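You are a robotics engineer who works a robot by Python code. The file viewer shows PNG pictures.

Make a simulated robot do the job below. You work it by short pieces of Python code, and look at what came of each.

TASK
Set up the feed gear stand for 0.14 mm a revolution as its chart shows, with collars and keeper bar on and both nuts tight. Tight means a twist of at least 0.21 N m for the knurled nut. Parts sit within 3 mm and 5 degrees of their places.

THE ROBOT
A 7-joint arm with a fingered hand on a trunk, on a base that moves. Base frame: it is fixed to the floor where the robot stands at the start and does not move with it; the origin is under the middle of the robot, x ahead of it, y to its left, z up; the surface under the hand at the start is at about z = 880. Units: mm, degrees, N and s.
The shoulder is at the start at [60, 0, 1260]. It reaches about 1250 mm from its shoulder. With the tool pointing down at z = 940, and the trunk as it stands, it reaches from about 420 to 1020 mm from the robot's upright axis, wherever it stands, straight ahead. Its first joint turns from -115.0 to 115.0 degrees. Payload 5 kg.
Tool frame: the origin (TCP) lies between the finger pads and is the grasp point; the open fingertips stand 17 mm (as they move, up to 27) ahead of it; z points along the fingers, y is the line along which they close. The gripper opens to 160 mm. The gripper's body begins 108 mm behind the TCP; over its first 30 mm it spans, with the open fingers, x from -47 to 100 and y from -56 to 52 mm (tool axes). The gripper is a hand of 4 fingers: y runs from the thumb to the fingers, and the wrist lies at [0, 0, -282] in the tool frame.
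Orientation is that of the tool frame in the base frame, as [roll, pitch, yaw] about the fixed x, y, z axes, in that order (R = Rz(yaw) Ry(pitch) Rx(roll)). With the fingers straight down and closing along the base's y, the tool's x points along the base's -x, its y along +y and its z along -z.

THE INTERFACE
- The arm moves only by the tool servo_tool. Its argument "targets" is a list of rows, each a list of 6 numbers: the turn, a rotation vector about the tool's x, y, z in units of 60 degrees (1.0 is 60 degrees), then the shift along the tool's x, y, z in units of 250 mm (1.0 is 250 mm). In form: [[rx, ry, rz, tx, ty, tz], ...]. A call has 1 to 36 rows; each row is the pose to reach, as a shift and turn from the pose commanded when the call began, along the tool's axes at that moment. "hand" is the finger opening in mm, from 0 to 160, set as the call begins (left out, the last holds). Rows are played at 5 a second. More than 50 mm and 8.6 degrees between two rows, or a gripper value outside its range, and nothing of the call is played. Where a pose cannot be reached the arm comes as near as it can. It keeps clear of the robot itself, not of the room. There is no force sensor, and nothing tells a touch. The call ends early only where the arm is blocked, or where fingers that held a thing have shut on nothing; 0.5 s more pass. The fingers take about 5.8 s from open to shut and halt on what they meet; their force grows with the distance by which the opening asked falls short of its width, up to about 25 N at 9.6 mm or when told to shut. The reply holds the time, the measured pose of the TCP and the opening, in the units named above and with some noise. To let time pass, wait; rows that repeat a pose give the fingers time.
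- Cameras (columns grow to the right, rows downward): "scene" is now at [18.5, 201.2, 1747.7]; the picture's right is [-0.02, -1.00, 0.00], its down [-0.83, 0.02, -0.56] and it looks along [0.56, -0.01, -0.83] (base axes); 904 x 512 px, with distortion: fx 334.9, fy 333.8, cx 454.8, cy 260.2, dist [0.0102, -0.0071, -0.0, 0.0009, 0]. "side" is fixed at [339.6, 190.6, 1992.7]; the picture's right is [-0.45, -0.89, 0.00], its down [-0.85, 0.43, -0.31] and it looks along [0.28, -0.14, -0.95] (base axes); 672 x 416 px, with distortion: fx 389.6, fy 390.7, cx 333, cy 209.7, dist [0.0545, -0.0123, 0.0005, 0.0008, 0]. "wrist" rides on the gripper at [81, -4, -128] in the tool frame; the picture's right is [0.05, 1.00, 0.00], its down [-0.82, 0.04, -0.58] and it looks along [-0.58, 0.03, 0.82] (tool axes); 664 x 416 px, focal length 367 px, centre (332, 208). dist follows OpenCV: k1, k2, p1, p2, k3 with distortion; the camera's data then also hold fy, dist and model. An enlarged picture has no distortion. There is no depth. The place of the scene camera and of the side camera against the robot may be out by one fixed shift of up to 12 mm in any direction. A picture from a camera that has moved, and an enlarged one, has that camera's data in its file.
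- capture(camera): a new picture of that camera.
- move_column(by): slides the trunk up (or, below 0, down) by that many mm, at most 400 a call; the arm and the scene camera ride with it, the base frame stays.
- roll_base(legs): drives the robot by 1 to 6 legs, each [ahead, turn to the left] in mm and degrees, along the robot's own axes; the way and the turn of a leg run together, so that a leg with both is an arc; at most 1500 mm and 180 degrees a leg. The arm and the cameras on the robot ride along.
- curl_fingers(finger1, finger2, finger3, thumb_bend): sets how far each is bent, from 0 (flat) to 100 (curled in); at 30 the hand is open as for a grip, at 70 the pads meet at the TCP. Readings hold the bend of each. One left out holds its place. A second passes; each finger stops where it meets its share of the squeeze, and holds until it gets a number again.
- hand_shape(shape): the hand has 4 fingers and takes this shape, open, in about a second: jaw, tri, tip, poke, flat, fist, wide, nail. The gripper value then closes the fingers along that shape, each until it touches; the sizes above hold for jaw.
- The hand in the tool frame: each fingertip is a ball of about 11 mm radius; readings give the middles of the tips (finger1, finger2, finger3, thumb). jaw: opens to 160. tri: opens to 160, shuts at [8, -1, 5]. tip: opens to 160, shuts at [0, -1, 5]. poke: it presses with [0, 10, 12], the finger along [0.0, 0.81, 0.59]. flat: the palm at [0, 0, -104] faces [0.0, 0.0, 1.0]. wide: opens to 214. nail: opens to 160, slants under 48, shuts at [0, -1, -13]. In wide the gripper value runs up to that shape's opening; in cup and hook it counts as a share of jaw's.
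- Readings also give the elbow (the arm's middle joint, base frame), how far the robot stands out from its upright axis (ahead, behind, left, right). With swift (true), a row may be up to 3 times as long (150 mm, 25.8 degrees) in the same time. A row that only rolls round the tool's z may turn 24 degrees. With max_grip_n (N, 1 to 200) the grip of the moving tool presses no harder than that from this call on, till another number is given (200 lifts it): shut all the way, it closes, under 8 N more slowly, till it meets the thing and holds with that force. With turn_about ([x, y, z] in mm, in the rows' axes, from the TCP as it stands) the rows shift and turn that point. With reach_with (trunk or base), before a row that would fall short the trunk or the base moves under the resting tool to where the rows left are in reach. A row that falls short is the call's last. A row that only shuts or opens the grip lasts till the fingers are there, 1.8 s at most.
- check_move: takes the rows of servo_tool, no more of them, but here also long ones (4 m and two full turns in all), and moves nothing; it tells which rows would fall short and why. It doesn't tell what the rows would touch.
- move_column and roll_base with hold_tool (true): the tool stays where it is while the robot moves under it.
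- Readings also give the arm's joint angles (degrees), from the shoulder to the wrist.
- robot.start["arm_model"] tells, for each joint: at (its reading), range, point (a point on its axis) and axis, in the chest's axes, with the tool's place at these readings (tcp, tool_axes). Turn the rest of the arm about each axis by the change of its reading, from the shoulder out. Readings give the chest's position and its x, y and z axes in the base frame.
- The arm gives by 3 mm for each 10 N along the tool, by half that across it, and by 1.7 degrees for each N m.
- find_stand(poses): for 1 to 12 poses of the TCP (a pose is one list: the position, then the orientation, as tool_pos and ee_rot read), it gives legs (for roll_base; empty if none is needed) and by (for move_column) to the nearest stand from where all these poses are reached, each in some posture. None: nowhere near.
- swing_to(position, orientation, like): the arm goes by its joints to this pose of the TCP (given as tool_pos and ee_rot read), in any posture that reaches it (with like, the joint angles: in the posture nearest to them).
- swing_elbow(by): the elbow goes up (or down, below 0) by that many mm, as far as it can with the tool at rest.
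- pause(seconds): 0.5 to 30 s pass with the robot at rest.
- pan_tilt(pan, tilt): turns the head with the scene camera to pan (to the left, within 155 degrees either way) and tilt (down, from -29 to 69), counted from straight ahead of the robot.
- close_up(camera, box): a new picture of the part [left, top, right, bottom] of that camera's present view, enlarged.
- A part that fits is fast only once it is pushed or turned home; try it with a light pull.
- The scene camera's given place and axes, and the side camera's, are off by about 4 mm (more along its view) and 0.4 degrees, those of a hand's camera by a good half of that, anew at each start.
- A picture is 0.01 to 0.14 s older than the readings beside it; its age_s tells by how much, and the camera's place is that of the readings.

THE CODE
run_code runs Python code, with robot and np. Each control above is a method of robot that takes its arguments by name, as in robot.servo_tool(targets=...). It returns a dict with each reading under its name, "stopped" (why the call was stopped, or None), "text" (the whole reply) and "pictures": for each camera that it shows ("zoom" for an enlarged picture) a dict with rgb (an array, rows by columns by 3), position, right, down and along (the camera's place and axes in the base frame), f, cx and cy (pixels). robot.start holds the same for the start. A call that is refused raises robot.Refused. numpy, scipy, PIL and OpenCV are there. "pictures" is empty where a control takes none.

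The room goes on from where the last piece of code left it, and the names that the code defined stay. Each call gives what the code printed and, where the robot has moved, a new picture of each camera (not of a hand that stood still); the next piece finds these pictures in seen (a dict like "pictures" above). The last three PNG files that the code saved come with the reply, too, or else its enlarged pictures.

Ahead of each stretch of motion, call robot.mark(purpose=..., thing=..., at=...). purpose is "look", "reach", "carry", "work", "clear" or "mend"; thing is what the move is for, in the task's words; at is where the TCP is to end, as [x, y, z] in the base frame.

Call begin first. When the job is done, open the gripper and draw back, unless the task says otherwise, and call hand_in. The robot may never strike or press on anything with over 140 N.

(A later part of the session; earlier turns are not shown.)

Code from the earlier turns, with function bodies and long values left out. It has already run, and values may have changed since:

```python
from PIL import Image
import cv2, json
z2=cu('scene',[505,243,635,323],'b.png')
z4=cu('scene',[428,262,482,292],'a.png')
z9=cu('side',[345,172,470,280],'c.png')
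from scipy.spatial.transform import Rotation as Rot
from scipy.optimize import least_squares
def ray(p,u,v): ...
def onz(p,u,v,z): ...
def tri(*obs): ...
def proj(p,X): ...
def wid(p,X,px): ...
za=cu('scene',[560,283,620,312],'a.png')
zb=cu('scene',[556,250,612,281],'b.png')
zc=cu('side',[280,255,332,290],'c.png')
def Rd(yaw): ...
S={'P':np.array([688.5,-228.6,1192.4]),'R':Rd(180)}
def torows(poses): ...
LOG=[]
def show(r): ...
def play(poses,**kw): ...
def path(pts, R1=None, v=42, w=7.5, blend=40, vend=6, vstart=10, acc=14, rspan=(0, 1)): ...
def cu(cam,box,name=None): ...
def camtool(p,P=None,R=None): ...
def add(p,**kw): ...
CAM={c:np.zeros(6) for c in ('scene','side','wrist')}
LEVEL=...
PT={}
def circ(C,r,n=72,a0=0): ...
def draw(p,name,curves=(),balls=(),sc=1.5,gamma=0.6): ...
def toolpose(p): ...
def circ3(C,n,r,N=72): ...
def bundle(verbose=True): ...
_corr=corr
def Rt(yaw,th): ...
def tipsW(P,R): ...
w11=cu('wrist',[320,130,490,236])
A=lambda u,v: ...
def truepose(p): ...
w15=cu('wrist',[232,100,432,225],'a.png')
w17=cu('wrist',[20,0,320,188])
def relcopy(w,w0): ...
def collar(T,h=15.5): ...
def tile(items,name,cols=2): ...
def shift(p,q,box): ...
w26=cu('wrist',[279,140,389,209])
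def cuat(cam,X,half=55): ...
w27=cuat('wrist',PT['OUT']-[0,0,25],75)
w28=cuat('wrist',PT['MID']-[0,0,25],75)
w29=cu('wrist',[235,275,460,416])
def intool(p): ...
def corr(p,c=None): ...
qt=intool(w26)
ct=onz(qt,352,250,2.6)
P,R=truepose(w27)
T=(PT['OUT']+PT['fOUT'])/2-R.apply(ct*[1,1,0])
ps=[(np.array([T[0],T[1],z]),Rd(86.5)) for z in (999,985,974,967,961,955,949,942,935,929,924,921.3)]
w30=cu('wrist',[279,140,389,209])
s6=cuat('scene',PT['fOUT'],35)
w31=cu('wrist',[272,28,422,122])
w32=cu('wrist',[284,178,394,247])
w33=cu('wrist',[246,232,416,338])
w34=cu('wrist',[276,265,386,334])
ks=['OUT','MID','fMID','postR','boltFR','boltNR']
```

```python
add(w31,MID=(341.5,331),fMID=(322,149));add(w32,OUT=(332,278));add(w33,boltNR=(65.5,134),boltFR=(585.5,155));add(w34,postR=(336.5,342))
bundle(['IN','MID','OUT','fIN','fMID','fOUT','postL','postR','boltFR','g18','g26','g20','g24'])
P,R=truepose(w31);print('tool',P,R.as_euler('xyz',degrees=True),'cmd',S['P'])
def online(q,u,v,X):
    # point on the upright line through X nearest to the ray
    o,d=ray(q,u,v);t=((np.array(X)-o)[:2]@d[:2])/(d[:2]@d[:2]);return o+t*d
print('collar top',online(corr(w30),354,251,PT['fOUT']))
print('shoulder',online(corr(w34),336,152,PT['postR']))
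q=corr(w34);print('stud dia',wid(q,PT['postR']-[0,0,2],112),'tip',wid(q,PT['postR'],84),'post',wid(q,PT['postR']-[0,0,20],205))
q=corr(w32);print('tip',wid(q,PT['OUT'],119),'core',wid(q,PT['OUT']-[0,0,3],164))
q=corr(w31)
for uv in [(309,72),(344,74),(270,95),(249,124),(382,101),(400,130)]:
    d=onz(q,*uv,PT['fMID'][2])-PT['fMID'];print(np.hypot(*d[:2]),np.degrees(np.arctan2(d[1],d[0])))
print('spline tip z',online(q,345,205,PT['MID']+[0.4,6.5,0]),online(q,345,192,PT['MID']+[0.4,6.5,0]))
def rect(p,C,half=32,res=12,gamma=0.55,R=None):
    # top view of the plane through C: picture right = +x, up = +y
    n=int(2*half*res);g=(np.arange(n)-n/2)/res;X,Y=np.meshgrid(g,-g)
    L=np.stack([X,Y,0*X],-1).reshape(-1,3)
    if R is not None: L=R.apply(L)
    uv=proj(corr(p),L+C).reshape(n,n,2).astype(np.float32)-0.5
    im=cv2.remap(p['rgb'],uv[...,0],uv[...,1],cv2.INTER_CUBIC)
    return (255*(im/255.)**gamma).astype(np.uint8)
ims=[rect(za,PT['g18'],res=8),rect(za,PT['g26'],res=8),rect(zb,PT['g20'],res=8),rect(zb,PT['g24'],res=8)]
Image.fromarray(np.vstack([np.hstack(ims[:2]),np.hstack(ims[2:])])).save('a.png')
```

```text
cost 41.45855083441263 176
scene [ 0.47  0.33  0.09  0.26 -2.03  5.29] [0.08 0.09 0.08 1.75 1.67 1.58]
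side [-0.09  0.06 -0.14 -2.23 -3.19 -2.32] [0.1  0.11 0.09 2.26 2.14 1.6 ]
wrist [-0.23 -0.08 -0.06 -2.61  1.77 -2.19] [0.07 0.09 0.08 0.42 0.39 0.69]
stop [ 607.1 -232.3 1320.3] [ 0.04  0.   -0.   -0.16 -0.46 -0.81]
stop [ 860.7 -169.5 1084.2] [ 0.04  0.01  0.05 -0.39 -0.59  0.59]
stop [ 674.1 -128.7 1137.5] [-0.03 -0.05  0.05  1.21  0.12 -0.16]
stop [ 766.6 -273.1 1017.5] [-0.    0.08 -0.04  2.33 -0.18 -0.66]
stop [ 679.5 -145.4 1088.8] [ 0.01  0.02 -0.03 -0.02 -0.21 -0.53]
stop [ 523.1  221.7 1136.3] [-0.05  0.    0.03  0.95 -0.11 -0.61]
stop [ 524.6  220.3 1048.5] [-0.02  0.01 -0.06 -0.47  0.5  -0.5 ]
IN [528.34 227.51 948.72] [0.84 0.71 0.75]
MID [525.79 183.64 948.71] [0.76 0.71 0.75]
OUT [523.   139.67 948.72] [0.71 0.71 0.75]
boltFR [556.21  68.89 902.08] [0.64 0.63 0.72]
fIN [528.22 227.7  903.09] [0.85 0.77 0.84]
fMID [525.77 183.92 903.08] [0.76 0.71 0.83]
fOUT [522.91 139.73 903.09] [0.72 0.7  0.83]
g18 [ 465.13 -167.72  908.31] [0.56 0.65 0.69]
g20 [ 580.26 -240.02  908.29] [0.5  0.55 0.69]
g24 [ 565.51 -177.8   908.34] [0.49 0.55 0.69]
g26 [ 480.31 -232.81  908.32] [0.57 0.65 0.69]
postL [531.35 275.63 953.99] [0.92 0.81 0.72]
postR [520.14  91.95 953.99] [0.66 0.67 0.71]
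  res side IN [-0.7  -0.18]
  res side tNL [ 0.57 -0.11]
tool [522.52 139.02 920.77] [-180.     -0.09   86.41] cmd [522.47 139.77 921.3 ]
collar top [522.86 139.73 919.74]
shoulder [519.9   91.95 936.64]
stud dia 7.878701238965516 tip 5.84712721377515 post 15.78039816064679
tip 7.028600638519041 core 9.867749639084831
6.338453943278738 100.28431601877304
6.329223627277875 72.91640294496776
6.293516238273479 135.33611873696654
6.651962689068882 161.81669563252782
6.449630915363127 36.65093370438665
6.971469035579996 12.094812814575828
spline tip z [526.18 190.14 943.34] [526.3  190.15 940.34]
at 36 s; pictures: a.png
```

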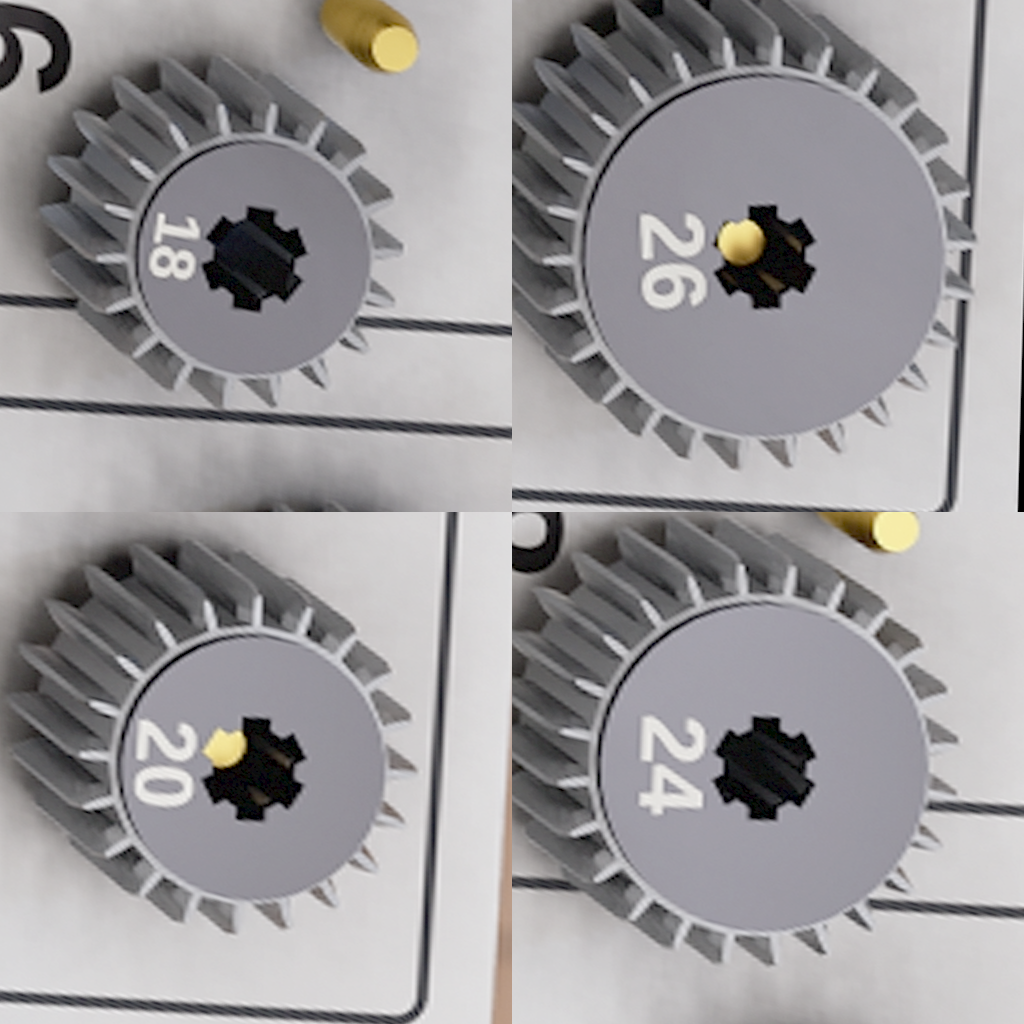

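```python
PEG=[tri((corr(z2),*a),(corr(z9),*b))[0] for a,b in zip([(224,114),(412,119),(246,297),(446,302)],[(195,169),(301,125),(251,287),(359,241)])]
print(np.array(PEG))
b=robot.capture(camera='wrist')['pictures']['wrist'];b['cam']='wrist';qt=intool(b)
def onx(q,u,v,x):
    o,d=ray(q,u,v);return o+d*(x-o[0])/d[0]
print('joints',onx(qt,441,182,12),onx(qt,524,251,13),onx(qt,243,176,14),onx(qt,133,229,17))
def phases(p,C,N,R=None):
    q=corr(p);g=cv2.cvtColor(p['rgb'],cv2.COLOR_RGB2GRAY).astype(np.float32)
    t=np.linspace(0,2*np.pi,720,endpoint=False)
    def ring(C,rs):
        o=[]
        for r in rs:
            L=np.c_[r*np.cos(t),r*np.sin(t),0*t]
            if R is not None: L=R.apply(L)
            uv=(proj(q,C+L)-0.5).astype(np.float32);o.append(cv2.remap(g,uv[None,:,0],uv[None,:,1],cv2.INTER_LINEAR)[0])
        return np.mean(o,0)
    s=-ring(C,[5.6,5.9,6.2]);sl=np.degrees(np.angle((s*np.exp(6j*t)).sum()))/6
    s=ring(C,N+np.array([-1.2,-0.6,0,0.5]));s=np.maximum(s-cv2.blur(s[None],(int(720/N),1))[0],0)**2;th=np.degrees(np.angle((s*np.exp(1j*N*t)).sum()))/N
    w=lambda x,per:(x-86.6+per/2)%per-per/2+86.6
    return round(w(sl,60),2),round(w(th,360/N),2)
for p,k,N in((za,'g18',18),(za,'g26',26),(zb,'g20',20),(zb,'g24',24),(w17,'g20',20)): print(k,phases(p,PT[k],N))
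GR={'g16':18,'g18':20,'g20':22,'g24':26,'g26':28,'g28':30}
def handpts(gap):
    y=gap/2;o=[]
    def seg(a,b,r):
        for t in np.linspace(0,1,6): o.append(np.r_[np.array(a)*(1-t)+np.array(b)*t,r])
    seg([0,y+10,6],[0,y+29,-14],11.5);seg([0,y+29,-14],[0,y+46,-47],12.5)
    seg([0,-y-12,4],[0,-y-27,-13],13.5);seg([0,-y-27,-13],[0,-y-52,-50],14.5)
    n=len(o)
    for x in(-30,30): seg([x,125,-14],[x,106,-1],11);seg([x,106,-1],[x,85,-50],12)
    return np.array(o),n
def clear(k,yaw,gone=()):
    H,n=handpts(2*GR[k]+8);W=Rd(yaw).apply(H[:,:3])+np.r_[PT[k][:2],909.5]
    obs=[(PT[j],GR[j],908.3) for j in GR if j!=k and j not in gone]+[(p,4,p[2]) for p in PEG]
    d=np.min([np.hypot(np.maximum(np.linalg.norm(W[:,:2]-c[:2],axis=1)-r,0),np.maximum(W[:,2]-top,0))-H[:,3] for c,r,top in obs],0)
    return round(d[:n].min(),1),round(d[n:].min(),1)
for k,N,y0,gone in(('g18',18,83.3,()),('g26',26,87,('g18',)),('g20',20,79.9,('g18','g26')),('g24',24,89.3,('g18','g26','g20'))):
    print(k,[(round(y0+360/N*i),*map(float,clear(k,y0+360/N*i,gone))) for i in range(-int(N/2.5),int(N/2.5)+1)])
```

```text
[[ 590.87  -59.94  902.44]
 [ 585.   -148.86  903.36]
 [ 492.02  -53.82  901.01]
 [ 485.88 -142.61  903.13]]
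joints [ 12.    37.88 -14.37] [ 13.    52.41 -52.53] [ 14.   -33.95 -20.02] [ 17.   -55.9  -54.85]
g18 (np.float64(81.07), np.float64(81.78))
g26 (np.float64(90.67), np.float64(85.68))
g20 (np.float64(84.95), np.float64(87.05))
g24 (np.float64(87.81), np.float64(80.63))
g20 (np.float64(86.27), np.float64(86.06))
g18 [(-57, -6.3, 45.7), (-37, -11.1, 24.4), (-17, -4.2, 7.9), (3, -9.2, 4.4), (23, -9.1, 4.3), (43, -1.7, -7.5), (63, 12.1, -9.8), (83, 14.2, -8.5), (103, 5.7, -9.8), (123, -5.5, 2.1), (143, -11.1, -9.6), (163, -3.8, -3.9), (183, -12.2, -9.8), (203, -12.1, 5.6), (223, -3.5, 30.9)]
g26 [(-51, 7.7, 138.1), (-38, 13.3, 126.0), (-24, 23.7, 111.8), (-10, 19.9, 95.5), (4, 20.2, 77.1), (18, 27.6, 56.7), (32, 39.2, 34.7), (45, 34.7, 12.0), (59, 22.2, -9.8), (73, 13.3, -9.8), (87, 10.5, -5.0), (101, 14.4, -9.8), (115, 9.5, -9.8), (129, 9.0, -9.8), (142, 14.6, -9.8), (156, 25.3, -6.5), (170, 20.9, -4.8), (184, 21.3, -3.8), (198, 29.0, -7.3), (212, 41.1, 9.6), (225, 32.9, 34.7)]
g20 [(-64, 27.4, 79.7), (-46, 15.8, 94.6), (-28, 3.4, 107.1), (-10, -8.5, 116.4), (8, -13.1, 122.7), (26, -12.9, 120.6), (44, -4.2, 113.0), (62, 8.5, 102.5), (80, 20.5, 89.0), (98, 31.7, 73.1), (116, 28.7, 55.4), (134, 17.7, 35.0), (152, 5.3, 10.1), (170, -6.7, 9.1), (188, -11.5, 6.2), (206, -11.0, 8.4), (224, -2.4, 12.0)]
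g24 [(-46, -6.6, 71.1), (-31, -9.5, 91.2), (-16, -3.2, 109.3), (-1, 5.7, 111.9), (14, 14.7, 106.0), (29, 22.0, 99.0), (44, 19.6, 91.3), (59, 18.9, 82.9), (74, 19.3, 74.6), (89, 20.4, 67.1), (104, 11.6, 61.0), (119, 2.5, 43.8), (134, -6.3, 18.5), (149, -10.0, -8.2), (164, -2.6, -9.8), (179, 6.5, -5.6), (194, 15.5, -9.8), (209, 23.1, -9.8), (224, 20.6, -9.8)]
at 36 s; pictures: none, as the robot has not moved
```

```python
robot.mark(purpose='clear',thing='collar',at=[523,140,975])
P0=S['P'].copy()
r=play([(P0,S['R'])]*2,hand=64)
G=PT['g26']
robot.mark(purpose='reach',thing='gear 26 (B)',at=[480,-233,910])
r=play(path([P0+[0,0,75],[G[0],G[1]+20,996],[G[0],G[1],950]],Rd(44.2),blend=32,vstart=7,rspan=(0.15,0.9)),hand=64)
w35=cuat('wrist',G,70);w36=cuat('wrist',PT['g18'],70);w37=cuat('wrist',PT['tNR'],55);w38=cuat('wrist',PT['g20'],70)
ks=['g26','g18','tNR','g20','g24']
tile([(w,[PT[k] for k in ks],()) for w in (w35,w36,w37,w38)],'a.png')
s6=cuat('scene',PT['fMID'],35);draw(s6,'b.png',collar(PT['fOUT']+[0,0,16],16),sc=1)
```

```text
cmd [522.47 139.77 921.3 ] [180.    0.   86.5]
t 38.2 pos [521.0, 138.3, 919.0] rot [-180.0, -0.1, 86.5] gap 62.7 stopped None
  tips [[30.6, 123.9, -15.1], [0.4, 42.2, 6.1], [-29.7, 125.3, -15.0], [0.2, -44.1, 3.5]] j [-16.9, 35.9, -0.2, 129.9, 0.9, 14.1, 19.3]
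cmd [ 480.31 -232.81  950.  ] [180.    0.   44.2]
t 41.5 pos [481.0, -233.7, 947.5] rot [-179.8, -0.2, 44.5] gap 63.1 stopped None
  tips [[30.0, 124.6, -15.4], [0.4, 42.2, 6.1], [-29.7, 123.7, -15.8], [0.2, -44.1, 3.5]] j [23.7, 32.6, -6.2, 130.4, 12.0, 17.6, 5.1]
at 42 s; pictures: scene, wrist, side, a.png, b.png
```

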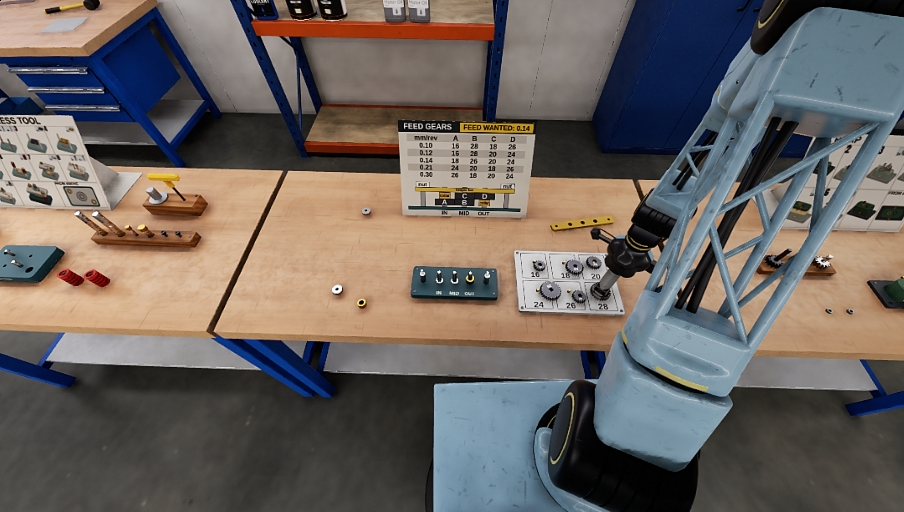

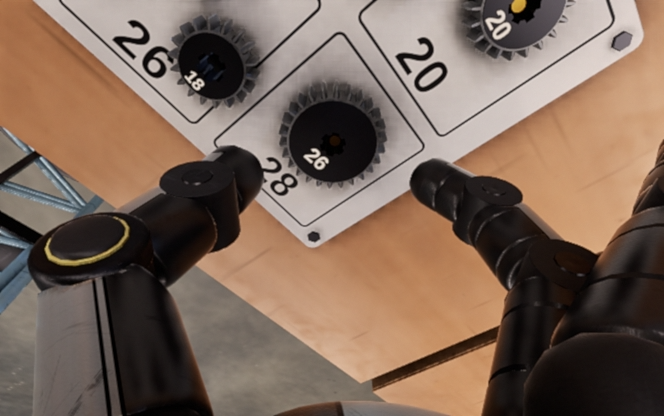

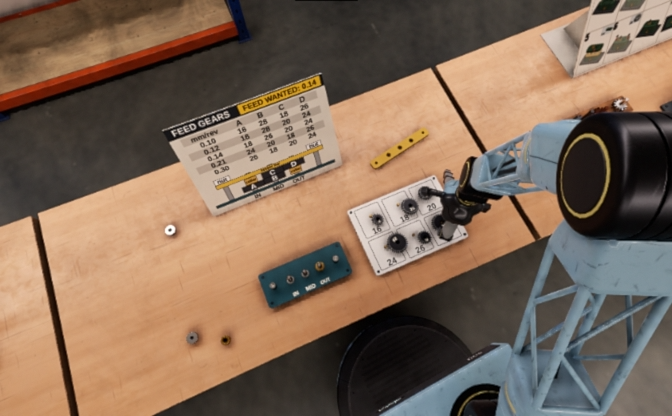

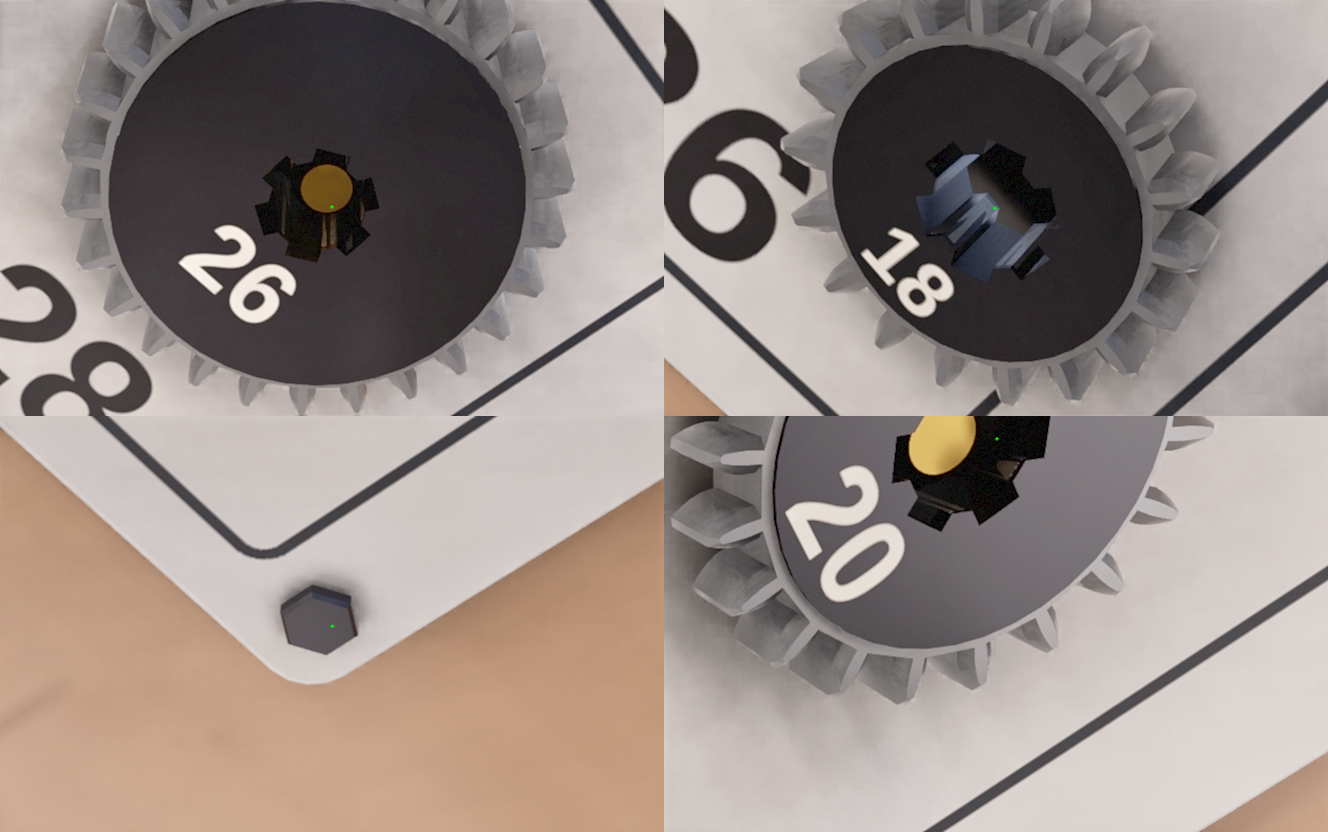

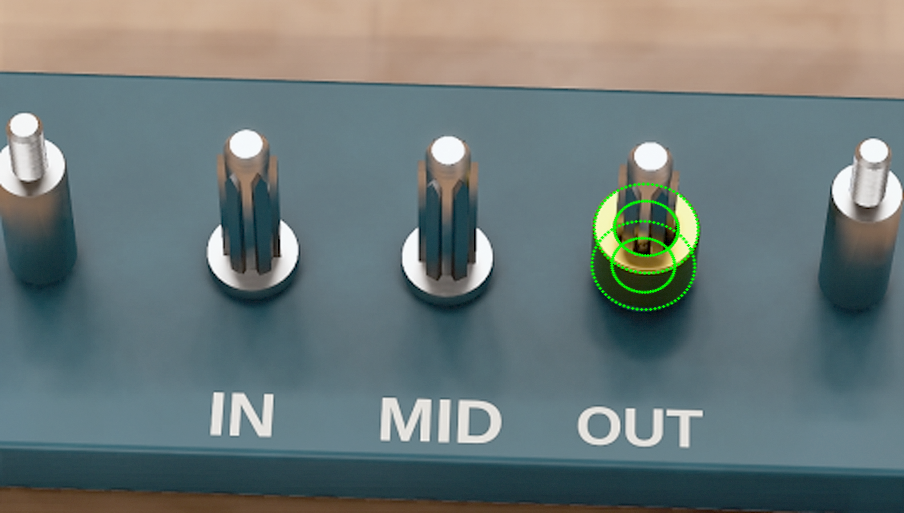

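```python
w39=cuat('wrist',PT['tFR'],55);w40=cuat('wrist',G,95)
add(w35,g26=(317,206));add(w36,g18=(322,211));add(w37,tNR=(317.5,208))
bundle(['g26','g18','tNR'])
P,R=truepose(w35);print('tool',P,R.as_euler('xyz',degrees=True),'cmd',S['P'])
print(phases(w40,PT['g26'],26),phases(w36,PT['g18'],18))
def gear(C,N,slot,tooth,R=None,h=16):
    o=[]
    for i in range(N):
        t=np.radians(tooth+360/N*i);d=np.array([np.cos(t),np.sin(t),0])
        o+= [d*r-[0,0,0.6] for r in (N-2,N-1,N)]+[d*(N+2)-[0,0,z] for z in (3,8,13)]
    for i in range(6):
        t=np.radians(slot+60*i);d=np.array([np.cos(t),np.sin(t),0]);e=np.array([-d[1],d[0],0])
        o+=[d*6.4+e*1.8,d*6.4-e*1.8]
    o=np.vstack([o,circ([0,0,0],N-3.4)])
    return [(o if R is None else R.apply(o))+C]
sl,th=phases(w40,PT['g26'],26)
draw(w40,'a.png',gear(PT['g26'],26,th+6.92,th),sc=2)
draw(w39,'b.png',[PT['tFR']])
draw(w11,'c.png',gear(PT['g20'],20,86.2,86.2)+[circ(PT['g20']-[0,0,16.6],17.5)]+[circ(PT['tFR']-[0,0,2],4.5)])
```

```text
cost 43.03462021417131 182
scene [ 0.49  0.32  0.12  0.07 -1.81  5.02] [0.08 0.08 0.08 1.68 1.63 1.53]
side [-0.09  0.05 -0.12 -2.07 -3.03 -2.63] [0.1  0.11 0.09 2.22 2.11 1.55]
wrist [-0.22 -0.09 -0.05 -2.55  1.8  -2.39] [0.07 0.09 0.08 0.41 0.38 0.67]
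stop [ 607.1 -232.3 1320.3] [ 0.04  0.    0.   -0.12 -0.48 -0.74]
stop [ 860.7 -169.5 1084.2] [ 0.05  0.01  0.05 -0.51 -0.62  0.73]
stop [ 674.1 -128.7 1137.5] [-0.03 -0.05  0.06  1.08  0.05 -0.07]
stop [ 766.6 -273.1 1017.5] [-0.01  0.07 -0.05  2.24 -0.12 -0.35]
stop [ 679.5 -145.4 1088.8] [ 0.01  0.01 -0.02 -0.17 -0.28 -0.43]
stop [ 523.1  221.7 1136.3] [-0.06 -0.01  0.03  0.9  -0.26 -0.6 ]
stop [ 524.6  220.3 1048.5] [-0.02  0.01 -0.05 -0.55  0.32 -0.46]
stop [ 536.1 -174.2 1075.4] [ 0.01  0.04 -0.02  1.01  0.19 -0.97]
g18 [ 464.98 -167.59  908.24] [0.53 0.6  0.68]
g26 [ 480.1  -232.6   908.25] [0.53 0.59 0.68]
tNR [ 421.54 -277.94  894.01] [0.59 0.7  0.69]
  res side IN [-0.68 -0.18]
  res side tNL [ 0.57 -0.12]
tool [ 481.72 -233.36  947.62] [-179.83   -0.26   44.48] cmd [ 480.31 -232.81  950.  ]
(np.float64(92.38), np.float64(83.94)) (np.float64(81.04), np.float64(93.32))
at 42 s; pictures: a.png, b.png, c.png
```

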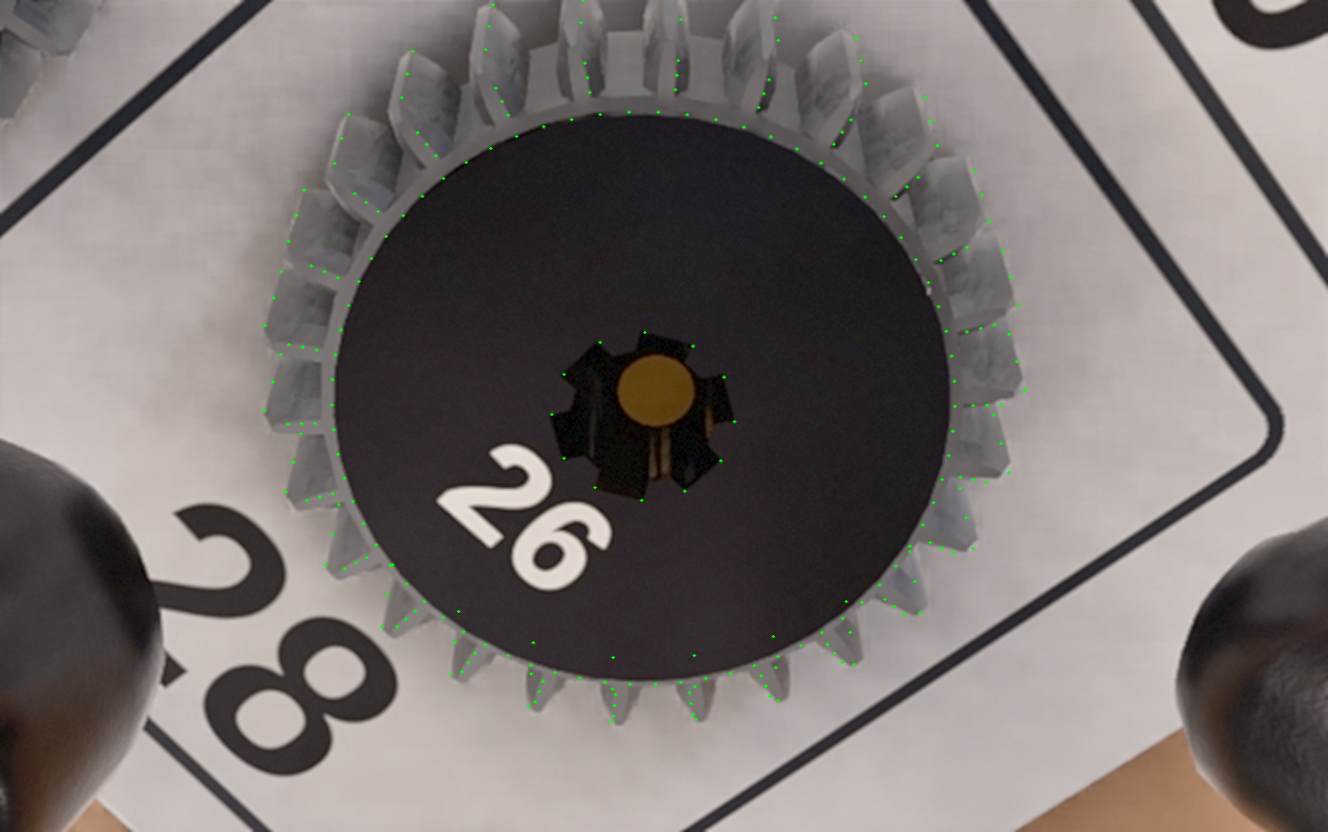

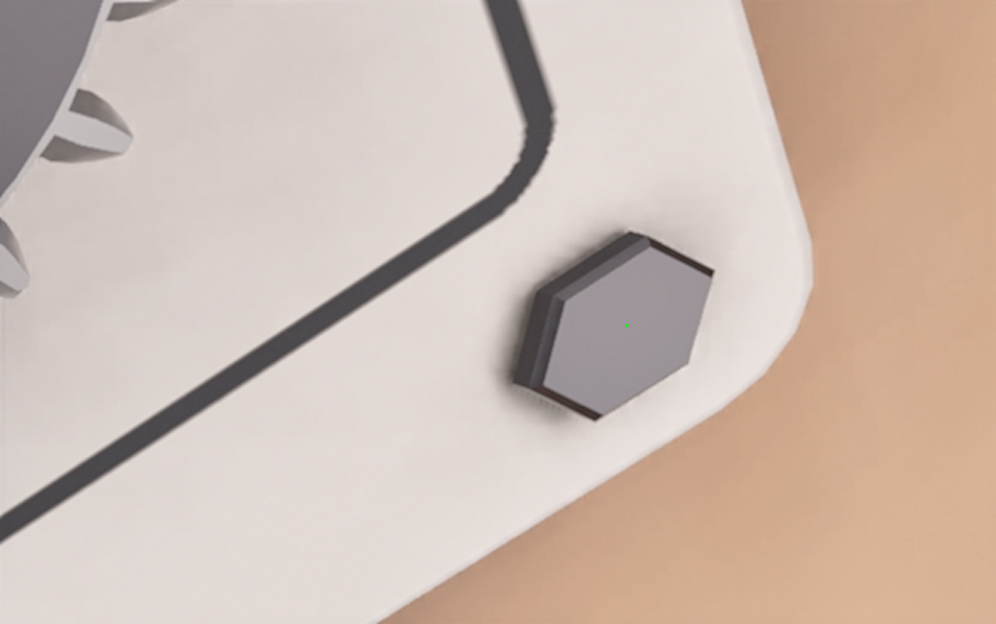

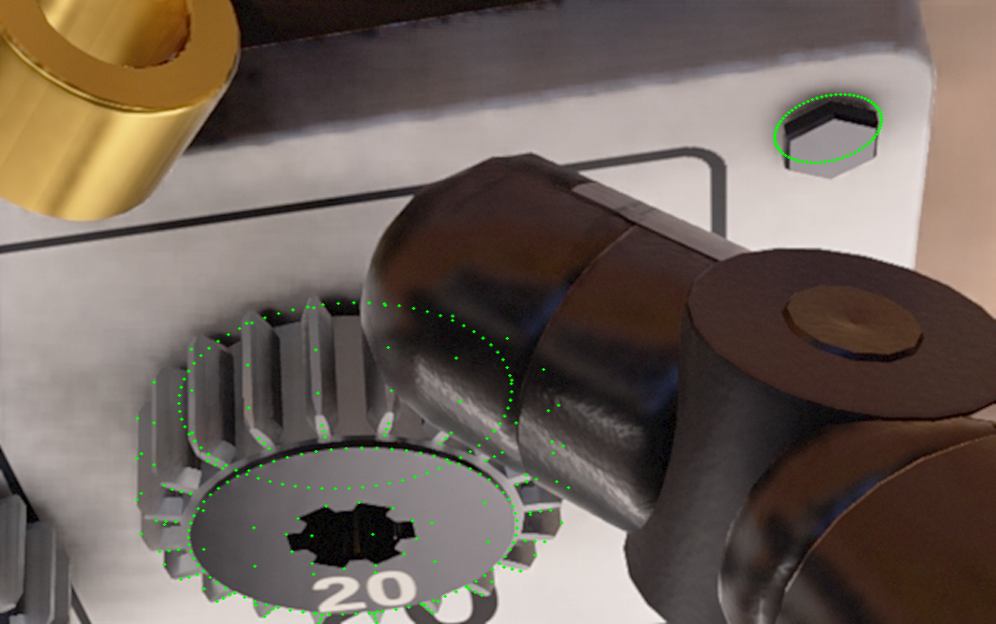

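```python
add(w39,tFR=A(628,331));bundle([])
P,R=truepose(w35);S['P']=P.copy();S['R']=R
G=PT['g26'];Rg=Rd(43.1)
Pg=G-Rg.apply([0,0.1,0]);Pg[2]=910.6
r=play(path([Pg+[0,0,22],Pg],Rg,v=14,blend=10,vend=3,vstart=6,rspan=(0,0.5)))
wa=cu('wrist',[234,110,434,235])
r=play([(Pg,Rg),(Pg-[0,0,0.5],Rg),(Pg-[0,0,1.3],Rg),(Pg-[0,0,2],Rg)],hand=45,max_grip_n=6)
wb=cu('wrist',[234,110,434,235])
robot.mark(purpose='carry',thing='gear 26 (B)',at=[526,184,922])
r=play([(Pg+[0,0,2],Rg),(Pg+[0,0,5],Rg)])
wc=cu('wrist',[234,110,434,235])
def gt(N,slot,tooth,C=(0,0,2.3)): return gear(np.array(C,float),N,slot,tooth,R=Rd(0))
tile([(intool(w),gt(26,48.5,48.5-6.92),()) for w in (wa,wb,wc)],'a.png')
print(shift(wb,wc,(200,130,470,340)))
```

```text
cost 43.346269336807765 184
scene [ 0.48  0.33  0.12 -0.06 -1.86  5.05] [0.08 0.08 0.08 1.68 1.62 1.52]
side [-0.09  0.05 -0.12 -2.24 -2.98 -2.61] [0.1  0.1  0.09 2.2  2.11 1.55]
wrist [-0.23 -0.09 -0.06 -2.54  1.78 -2.4 ] [0.07 0.09 0.08 0.4  0.38 0.66]
stop [ 607.1 -232.3 1320.3] [ 0.04  0.    0.01 -0.11 -0.5  -0.75]
stop [ 860.7 -169.5 1084.2] [ 0.05  0.01  0.06 -0.51 -0.61  0.74]
stop [ 674.1 -128.7 1137.5] [-0.03 -0.05  0.07  1.08  0.04 -0.07]
stop [ 766.6 -273.1 1017.5] [-0.    0.07 -0.04  2.26 -0.09 -0.35]
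stop [ 679.5 -145.4 1088.8] [ 0.01  0.01 -0.02 -0.17 -0.27 -0.43]
stop [ 523.1  221.7 1136.3] [-0.05 -0.01  0.03  0.9  -0.25 -0.6 ]
stop [ 524.6  220.3 1048.5] [-0.02  0.01 -0.05 -0.55  0.33 -0.46]
stop [ 536.1 -174.2 1075.4] [ 0.01  0.04 -0.06  1.    0.12 -0.98]
  res side IN [-0.69 -0.18]
  res side tNL [ 0.57 -0.12]
cmd [ 480.04 -232.51  910.6 ] [180.    0.   43.1]
t 42.7 pos [480.8, -231.3, 912.3] rot [179.9, 0.1, 42.5] gap 63.1 stopped None
  tips [[30.0, 124.6, -15.4], [0.4, 42.2, 6.1], [-29.7, 123.7, -15.8], [0.2, -44.1, 3.5]] j [24.2, 36.8, -5.4, 130.2, 13.4, 13.4, 5.9]
cmd [ 480.04 -232.51  908.6 ] [180.    0.   43.1]
t 44.5 pos [478.9, -232.7, 910.2] rot [179.9, 0.1, 42.5] gap 51.0 stopped None
  tips [[30.1, 102.6, 1.2], [0.1, 35.6, 5.5], [-29.8, 102.8, 0.9], [0.4, -38.2, 4.1]] j [24.3, 37.0, -5.3, 130.2, 13.4, 13.2, 5.8]
cmd [ 480.04 -232.51  915.6 ] [180.    0.   43.1]
t 45.4 pos [479.6, -232.7, 917.8] rot [179.8, 0.1, 42.6] gap 47.4 stopped None
  tips [[30.3, 100.2, 3.3], [-0.1, 33.3, 6.4], [-29.6, 99.7, 3.2], [0.2, -35.7, 4.0]] j [24.0, 36.2, -5.6, 130.3, 13.3, 13.8, 6.0]
((-1.7967497088802986, -23.455951419347514), 0.878851830844853)
at 45 s; pictures: scene, wrist, side, a.png
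```

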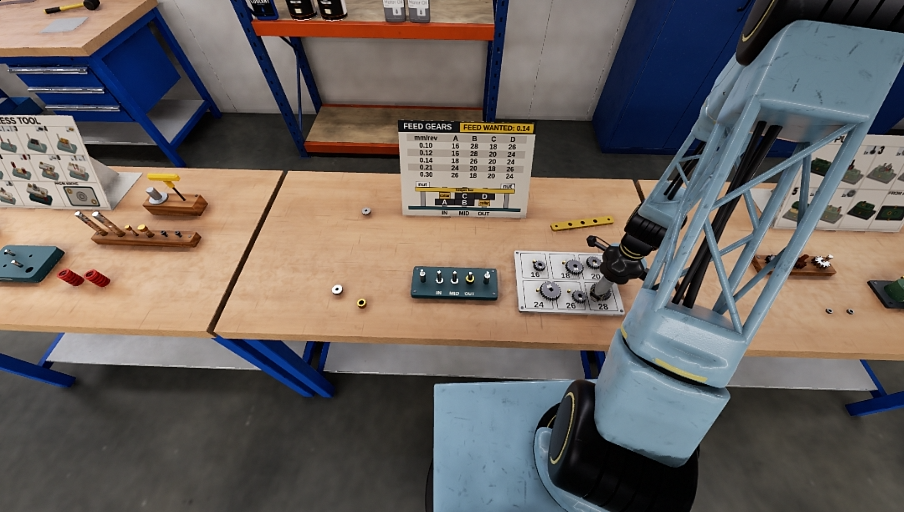

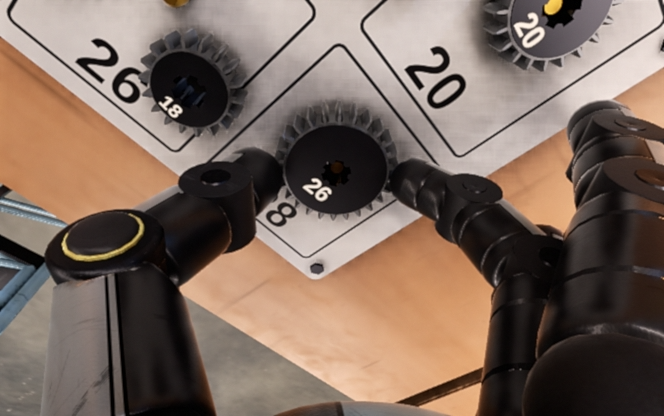

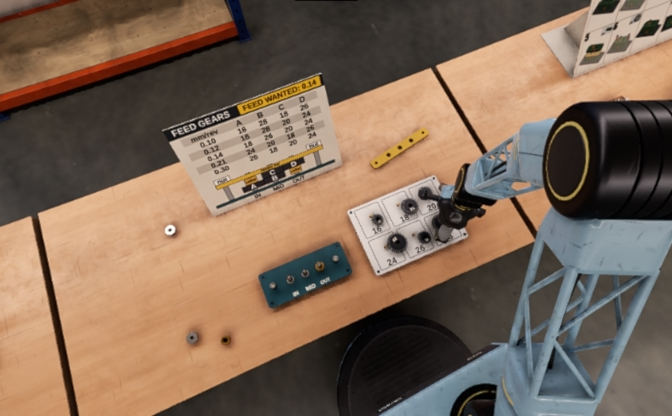

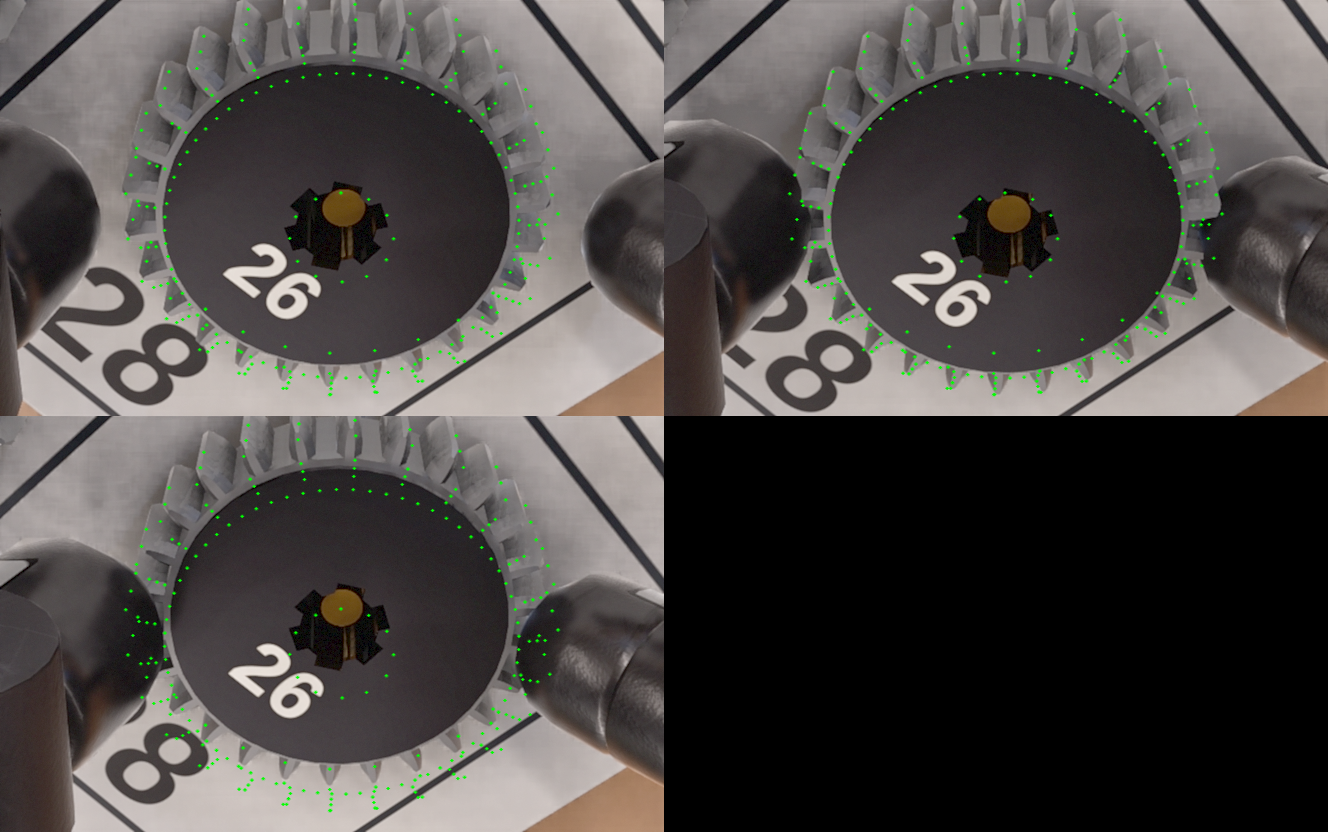

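```python
for l in LOG[-3:]: print(l[2]['bend'])
def fitdisc(p,N,x0=None,tilt=True,verbose=True):
    # pose of the dark hub disc in the tool frame, from its outline
    q=intool(p);g=cv2.GaussianBlur(cv2.cvtColor(p['rgb'],cv2.COLOR_RGB2GRAY).astype(np.float32),(0,0),1.0);rad=N-3.45
    x=np.array([0,0,3,0,0.]) if x0 is None else np.array(x0,float)
    t=np.linspace(0,2*np.pi,120,endpoint=False);D=np.c_[np.cos(t),np.sin(t),0*t]
    for span in (3.5,1.2,0.6):
        Rr=Rot.from_rotvec([x[3],x[4],0],degrees=True);rs=np.linspace(rad-span,rad+span,61)
        uv=proj(q,x[:3]+Rr.apply((D[:,None,:]*rs[None,:,None]).reshape(-1,3))).reshape(120,61,2)
        pr=cv2.remap(g,(uv[...,0]-0.5).astype(np.float32),(uv[...,1]-0.5).astype(np.float32),cv2.INTER_LINEAR)
        gr=np.gradient(pr,axis=1)
        if span>2:
            idx=np.argmax(gr>0.5*gr.max(1,keepdims=True),1)
        else: idx=np.argmax(gr,1)
        E_=uv[np.arange(120),idx];ds=np.array([ray(q,*e)[1] for e in E_]);o=q['position']
        def f(x):
            n=Rot.from_rotvec([x[3],x[4],0],degrees=True).apply([0,0,1]);X=o+ds*(((x[:3]-o)@n)/(ds@n))[:,None]
            return np.r_[np.linalg.norm(X-x[:3],axis=1)-rad,x[3:]*(0.002 if tilt else 10)]
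        s=least_squares(f,x,loss='soft_l1',f_scale=0.05);x=s.x
    if verbose: print('disc',x,'mad',np.median(abs(s.fun)).round(3))
    return x
for w in (wa,wb,wc): fitdisc(w,26)
P,R=truepose(w40);print(R.inv().apply(PT['g26']-P));fitdisc(w40,26,np.r_[R.inv().apply(PT['g26']-P),0,0])
robot.mark(purpose='mend',thing='gear 26 (B)',at=[480,-233,909])
r=play([(Pg+[0,0,5],Rg),(Pg+[0,0,4],Rg),(Pg+[0,0,0],Rg),(Pg-[0,0,3],Rg),(Pg-[0,0,5.5],Rg)],hand=57)
wd=cu('wrist',[234,110,434,235],'a.png');fitdisc(wd,26)
```

```text
[1.0, 54.0, 2.0, 54.0]
[20.0, 57.0, 20.0, 57.0]
[22.0, 59.0, 22.0, 58.0]
disc [-0.14 -0.66  5.43 -0.11 -0.31] mad 0.057
disc [-0.06  0.1   3.73 -0.06 -0.71] mad 0.042
disc [-0.67 -0.2  10.29 -0.21 -0.48] mad 0.049
[-0.83 -1.54 39.33]
disc [-1.37 -1.66 40.69 -0.65 -0.78] mad 0.046
cmd [ 480.04 -232.51  905.1 ] [180.    0.   43.1]
t 47.7 pos [479.6, -234.1, 909.9] rot [179.9, 0.1, 42.5] gap 58.2 stopped None
  tips [[29.6, 124.2, -14.0], [0.0, 38.2, 6.3], [-29.9, 123.9, -14.1], [-0.4, -41.2, 4.0]] j [24.4, 37.2, -5.2, 130.1, 13.4, 13.1, 5.8]
disc [ 0.19  0.1   2.69 -0.08 -0.38] mad 0.049
at 48 s; pictures: scene, wrist, side, a.png
```

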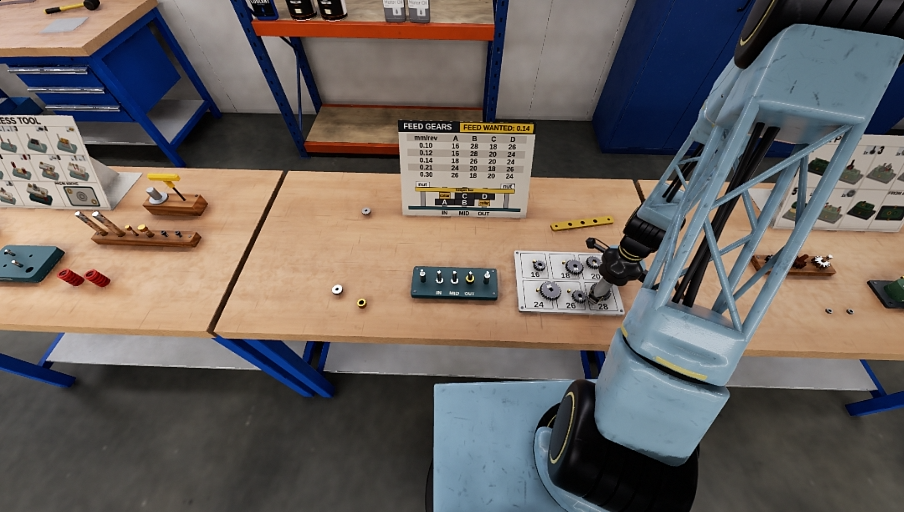

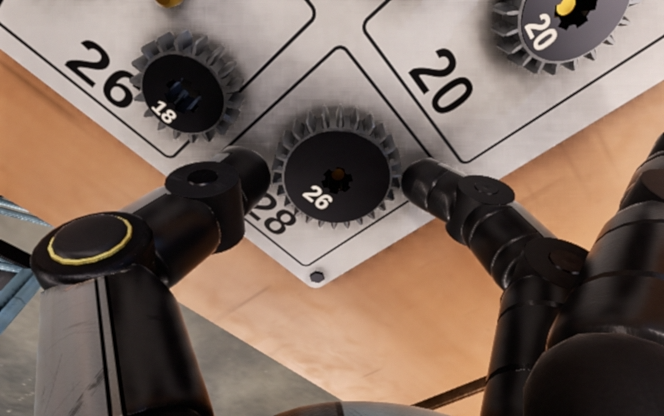

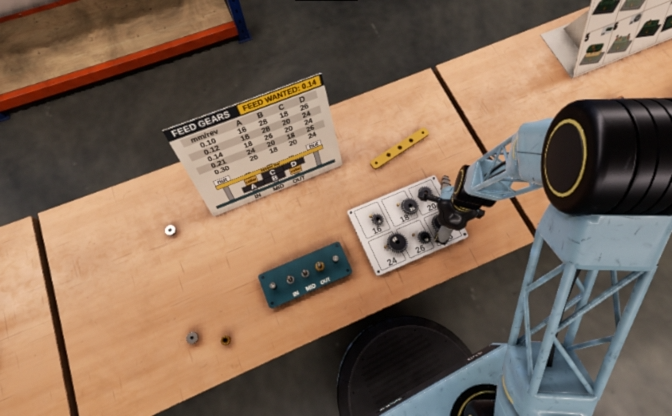

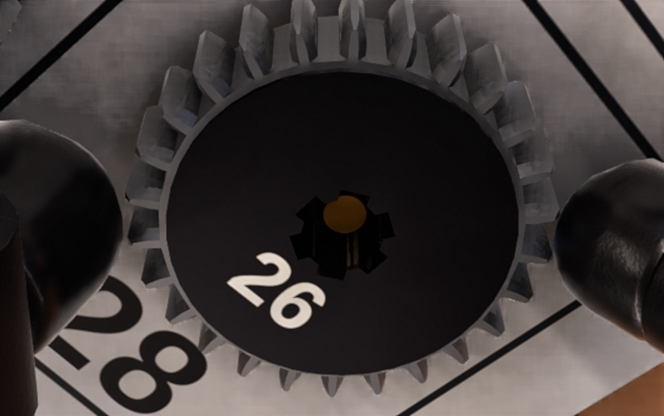

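```python
import inspect
_fd=fitdisc
def fitdisc(p,N,x0=None,**k): return _fd(p,N-0.15,x0,**k)
r=play([(Pg-[0,0,3],Rg),(Pg-[0,0,3],Rg),(Pg-[0,0,3.3],Rg),(Pg-[0,0,3.6],Rg),(Pg-[0,0,4],Rg)],hand=38,max_grip_n=10)
we=cu('wrist',[234,110,434,235]);fitdisc(we,26)
robot.mark(purpose='carry',thing='gear 26 (B)',at=[526,184,922])
r=play([(Pg+[0,0,-1],Rg),(Pg+[0,0,1.5],Rg),(Pg+[0,0,4],Rg)])
wf=cu('wrist',[234,110,434,235]);fitdisc(wf,26)
tile([(w,(),()) for w in (we,wf)],'a.png')
```

```text
cmd [ 480.04 -232.51  906.6 ] [180.    0.   43.1]
t 49.2 pos [478.7, -232.9, 910.0] rot [-179.8, 0.1, 42.6] gap 51.8 stopped None
  tips [[30.3, 109.6, -2.3], [0.0, 34.6, 6.4], [-30.2, 107.5, -3.5], [-0.6, -38.4, 3.9]] j [24.4, 37.1, -5.2, 130.1, 13.4, 13.4, 5.8]
disc [ 0.1  -0.15  2.08 -0.32 -0.49] mad 0.056
cmd [ 480.04 -232.51  914.6 ] [180.    0.   43.1]
t 50.3 pos [478.5, -231.6, 915.1] rot [179.9, 0.1, 42.5] gap 49.2 stopped None
  tips [[29.9, 94.6, 4.8], [0.0, 34.6, 6.4], [-29.7, 94.4, 3.6], [0.5, -37.3, 4.0]] j [24.1, 36.5, -5.5, 130.4, 13.3, 13.6, 5.9]
disc [-0.31 -0.38  4.9  -4.27 -1.37] mad 0.039
at 50 s; pictures: scene, wrist, side, a.png
```

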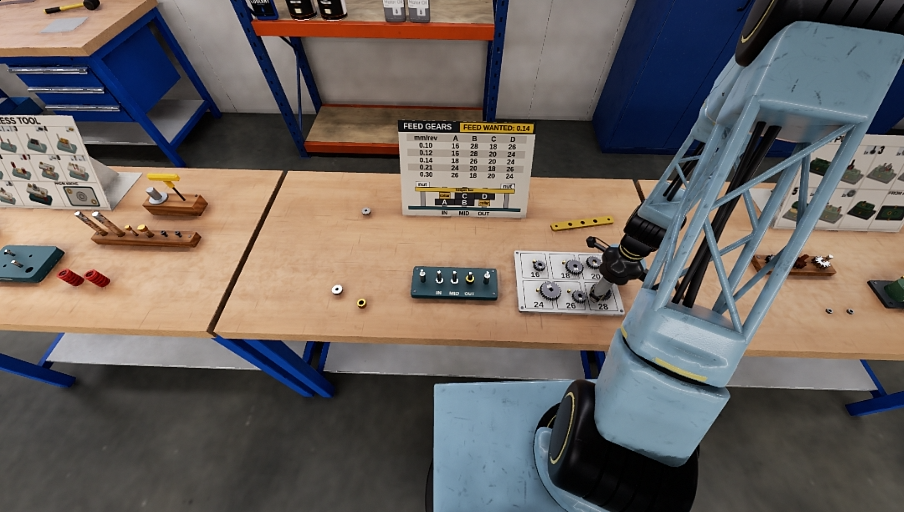

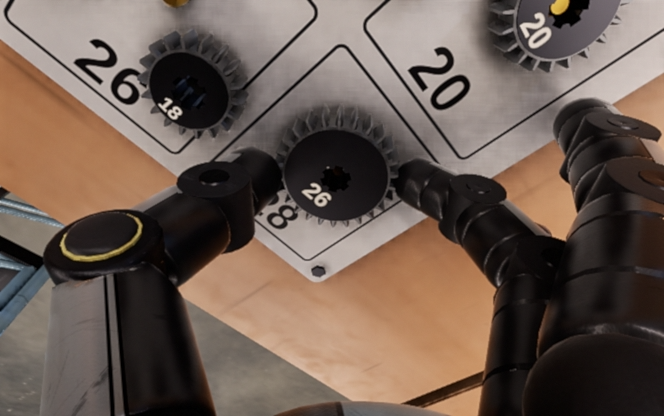

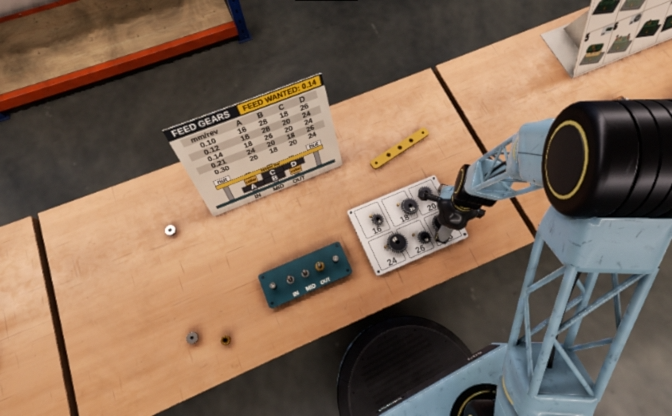

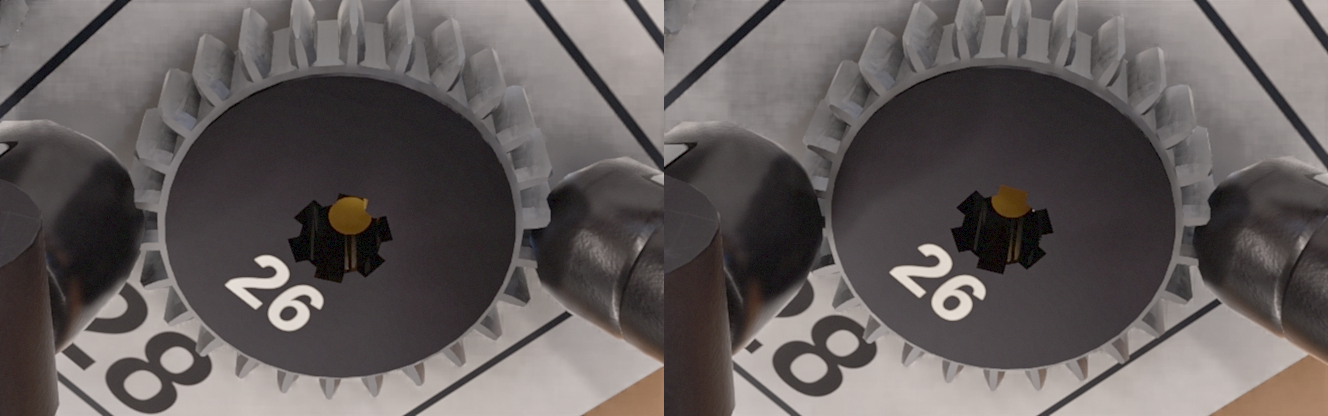

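```python
print(S['r']['bend'])
q=intool(w15)
top=[(331,166),(280,181),(259,220),(275,275),(340,313),(400,300),(425,250),(395,190)]
inn=[(335,189),(292,230),(350,284),(401,243)]
bot=[(330,371),(290,362),(262,343),(370,360)]
def f(x):
    n=Rot.from_rotvec([x[3],x[4],0],degrees=True).apply([0,0,1]);o=[]
    for pts,h,rad in((top,0,11.7),(inn,0,7.4),(bot,15.6,11.7)):
        c=x[:3]+n*h
        for uv in pts:
            p0,d=ray(q,*uv);X=p0+d*((c-p0)@n)/(d@n);o.append(np.linalg.norm(X-c)-rad)
    return o
s=least_squares(f,[3,0,5,0,-60]);print(s.x,np.round(s.fun,2))
n=Rot.from_rotvec([s.x[3],s.x[4],0],degrees=True).apply([0,0,1]);print(n)
cps=[]
for t in ([0,20,6.3],[0,-23.7,3.8]):
    d=np.array(t)-s.x[:3];h=d@n;rv=d-h*n;cp=s.x[:3]+np.clip(h,0.4,15.6)*n+rv/np.linalg.norm(rv)*11.8;cps.append((cp,(cp-t)/np.linalg.norm(cp-t)));print('h',h,'dist',np.linalg.norm(cp-t))
L=cps[1][0]-cps[0][0];L/=np.linalg.norm(L);print(np.degrees(np.arccos(L@cps[0][1])),np.degrees(np.arccos(-L@cps[1][1])))
wg=cu('wrist',[215,135,325,204]);wh=cu('wrist',[360,145,470,214])
bl=[(np.array(t),rr) for t,rr in zip(S['r']['fingertips'],[11,11,11,13])]
tile([(intool(w),[b[0] for b in bl],bl) for w in (wg,wh)],'a.png')
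s7=cuat('scene',PT['g26'],32);d7=cuat('side',PT['g26'],32);draw(s7,'b.png',sc=1);draw(d7,'c.png',sc=1.3)
```

```text
[27.0, 58.0, 27.0, 58.0]
[  0.77  -0.42   9.71  13.29 -64.24] [-0.03  0.05 -0.14  0.12  0.23 -0.21 -0.56 -0.16  0.4  -0.3  -0.06  0.41  0.13 -0.   -0.04  0.17]
[-0.89 -0.18  0.41]
h -4.488025525184515 dist 9.741044028663268
h 2.543535301585176 dist 12.097257602121411
27.182670974711986 12.88676435734471
at 50 s; pictures: a.png, b.png, c.png
```

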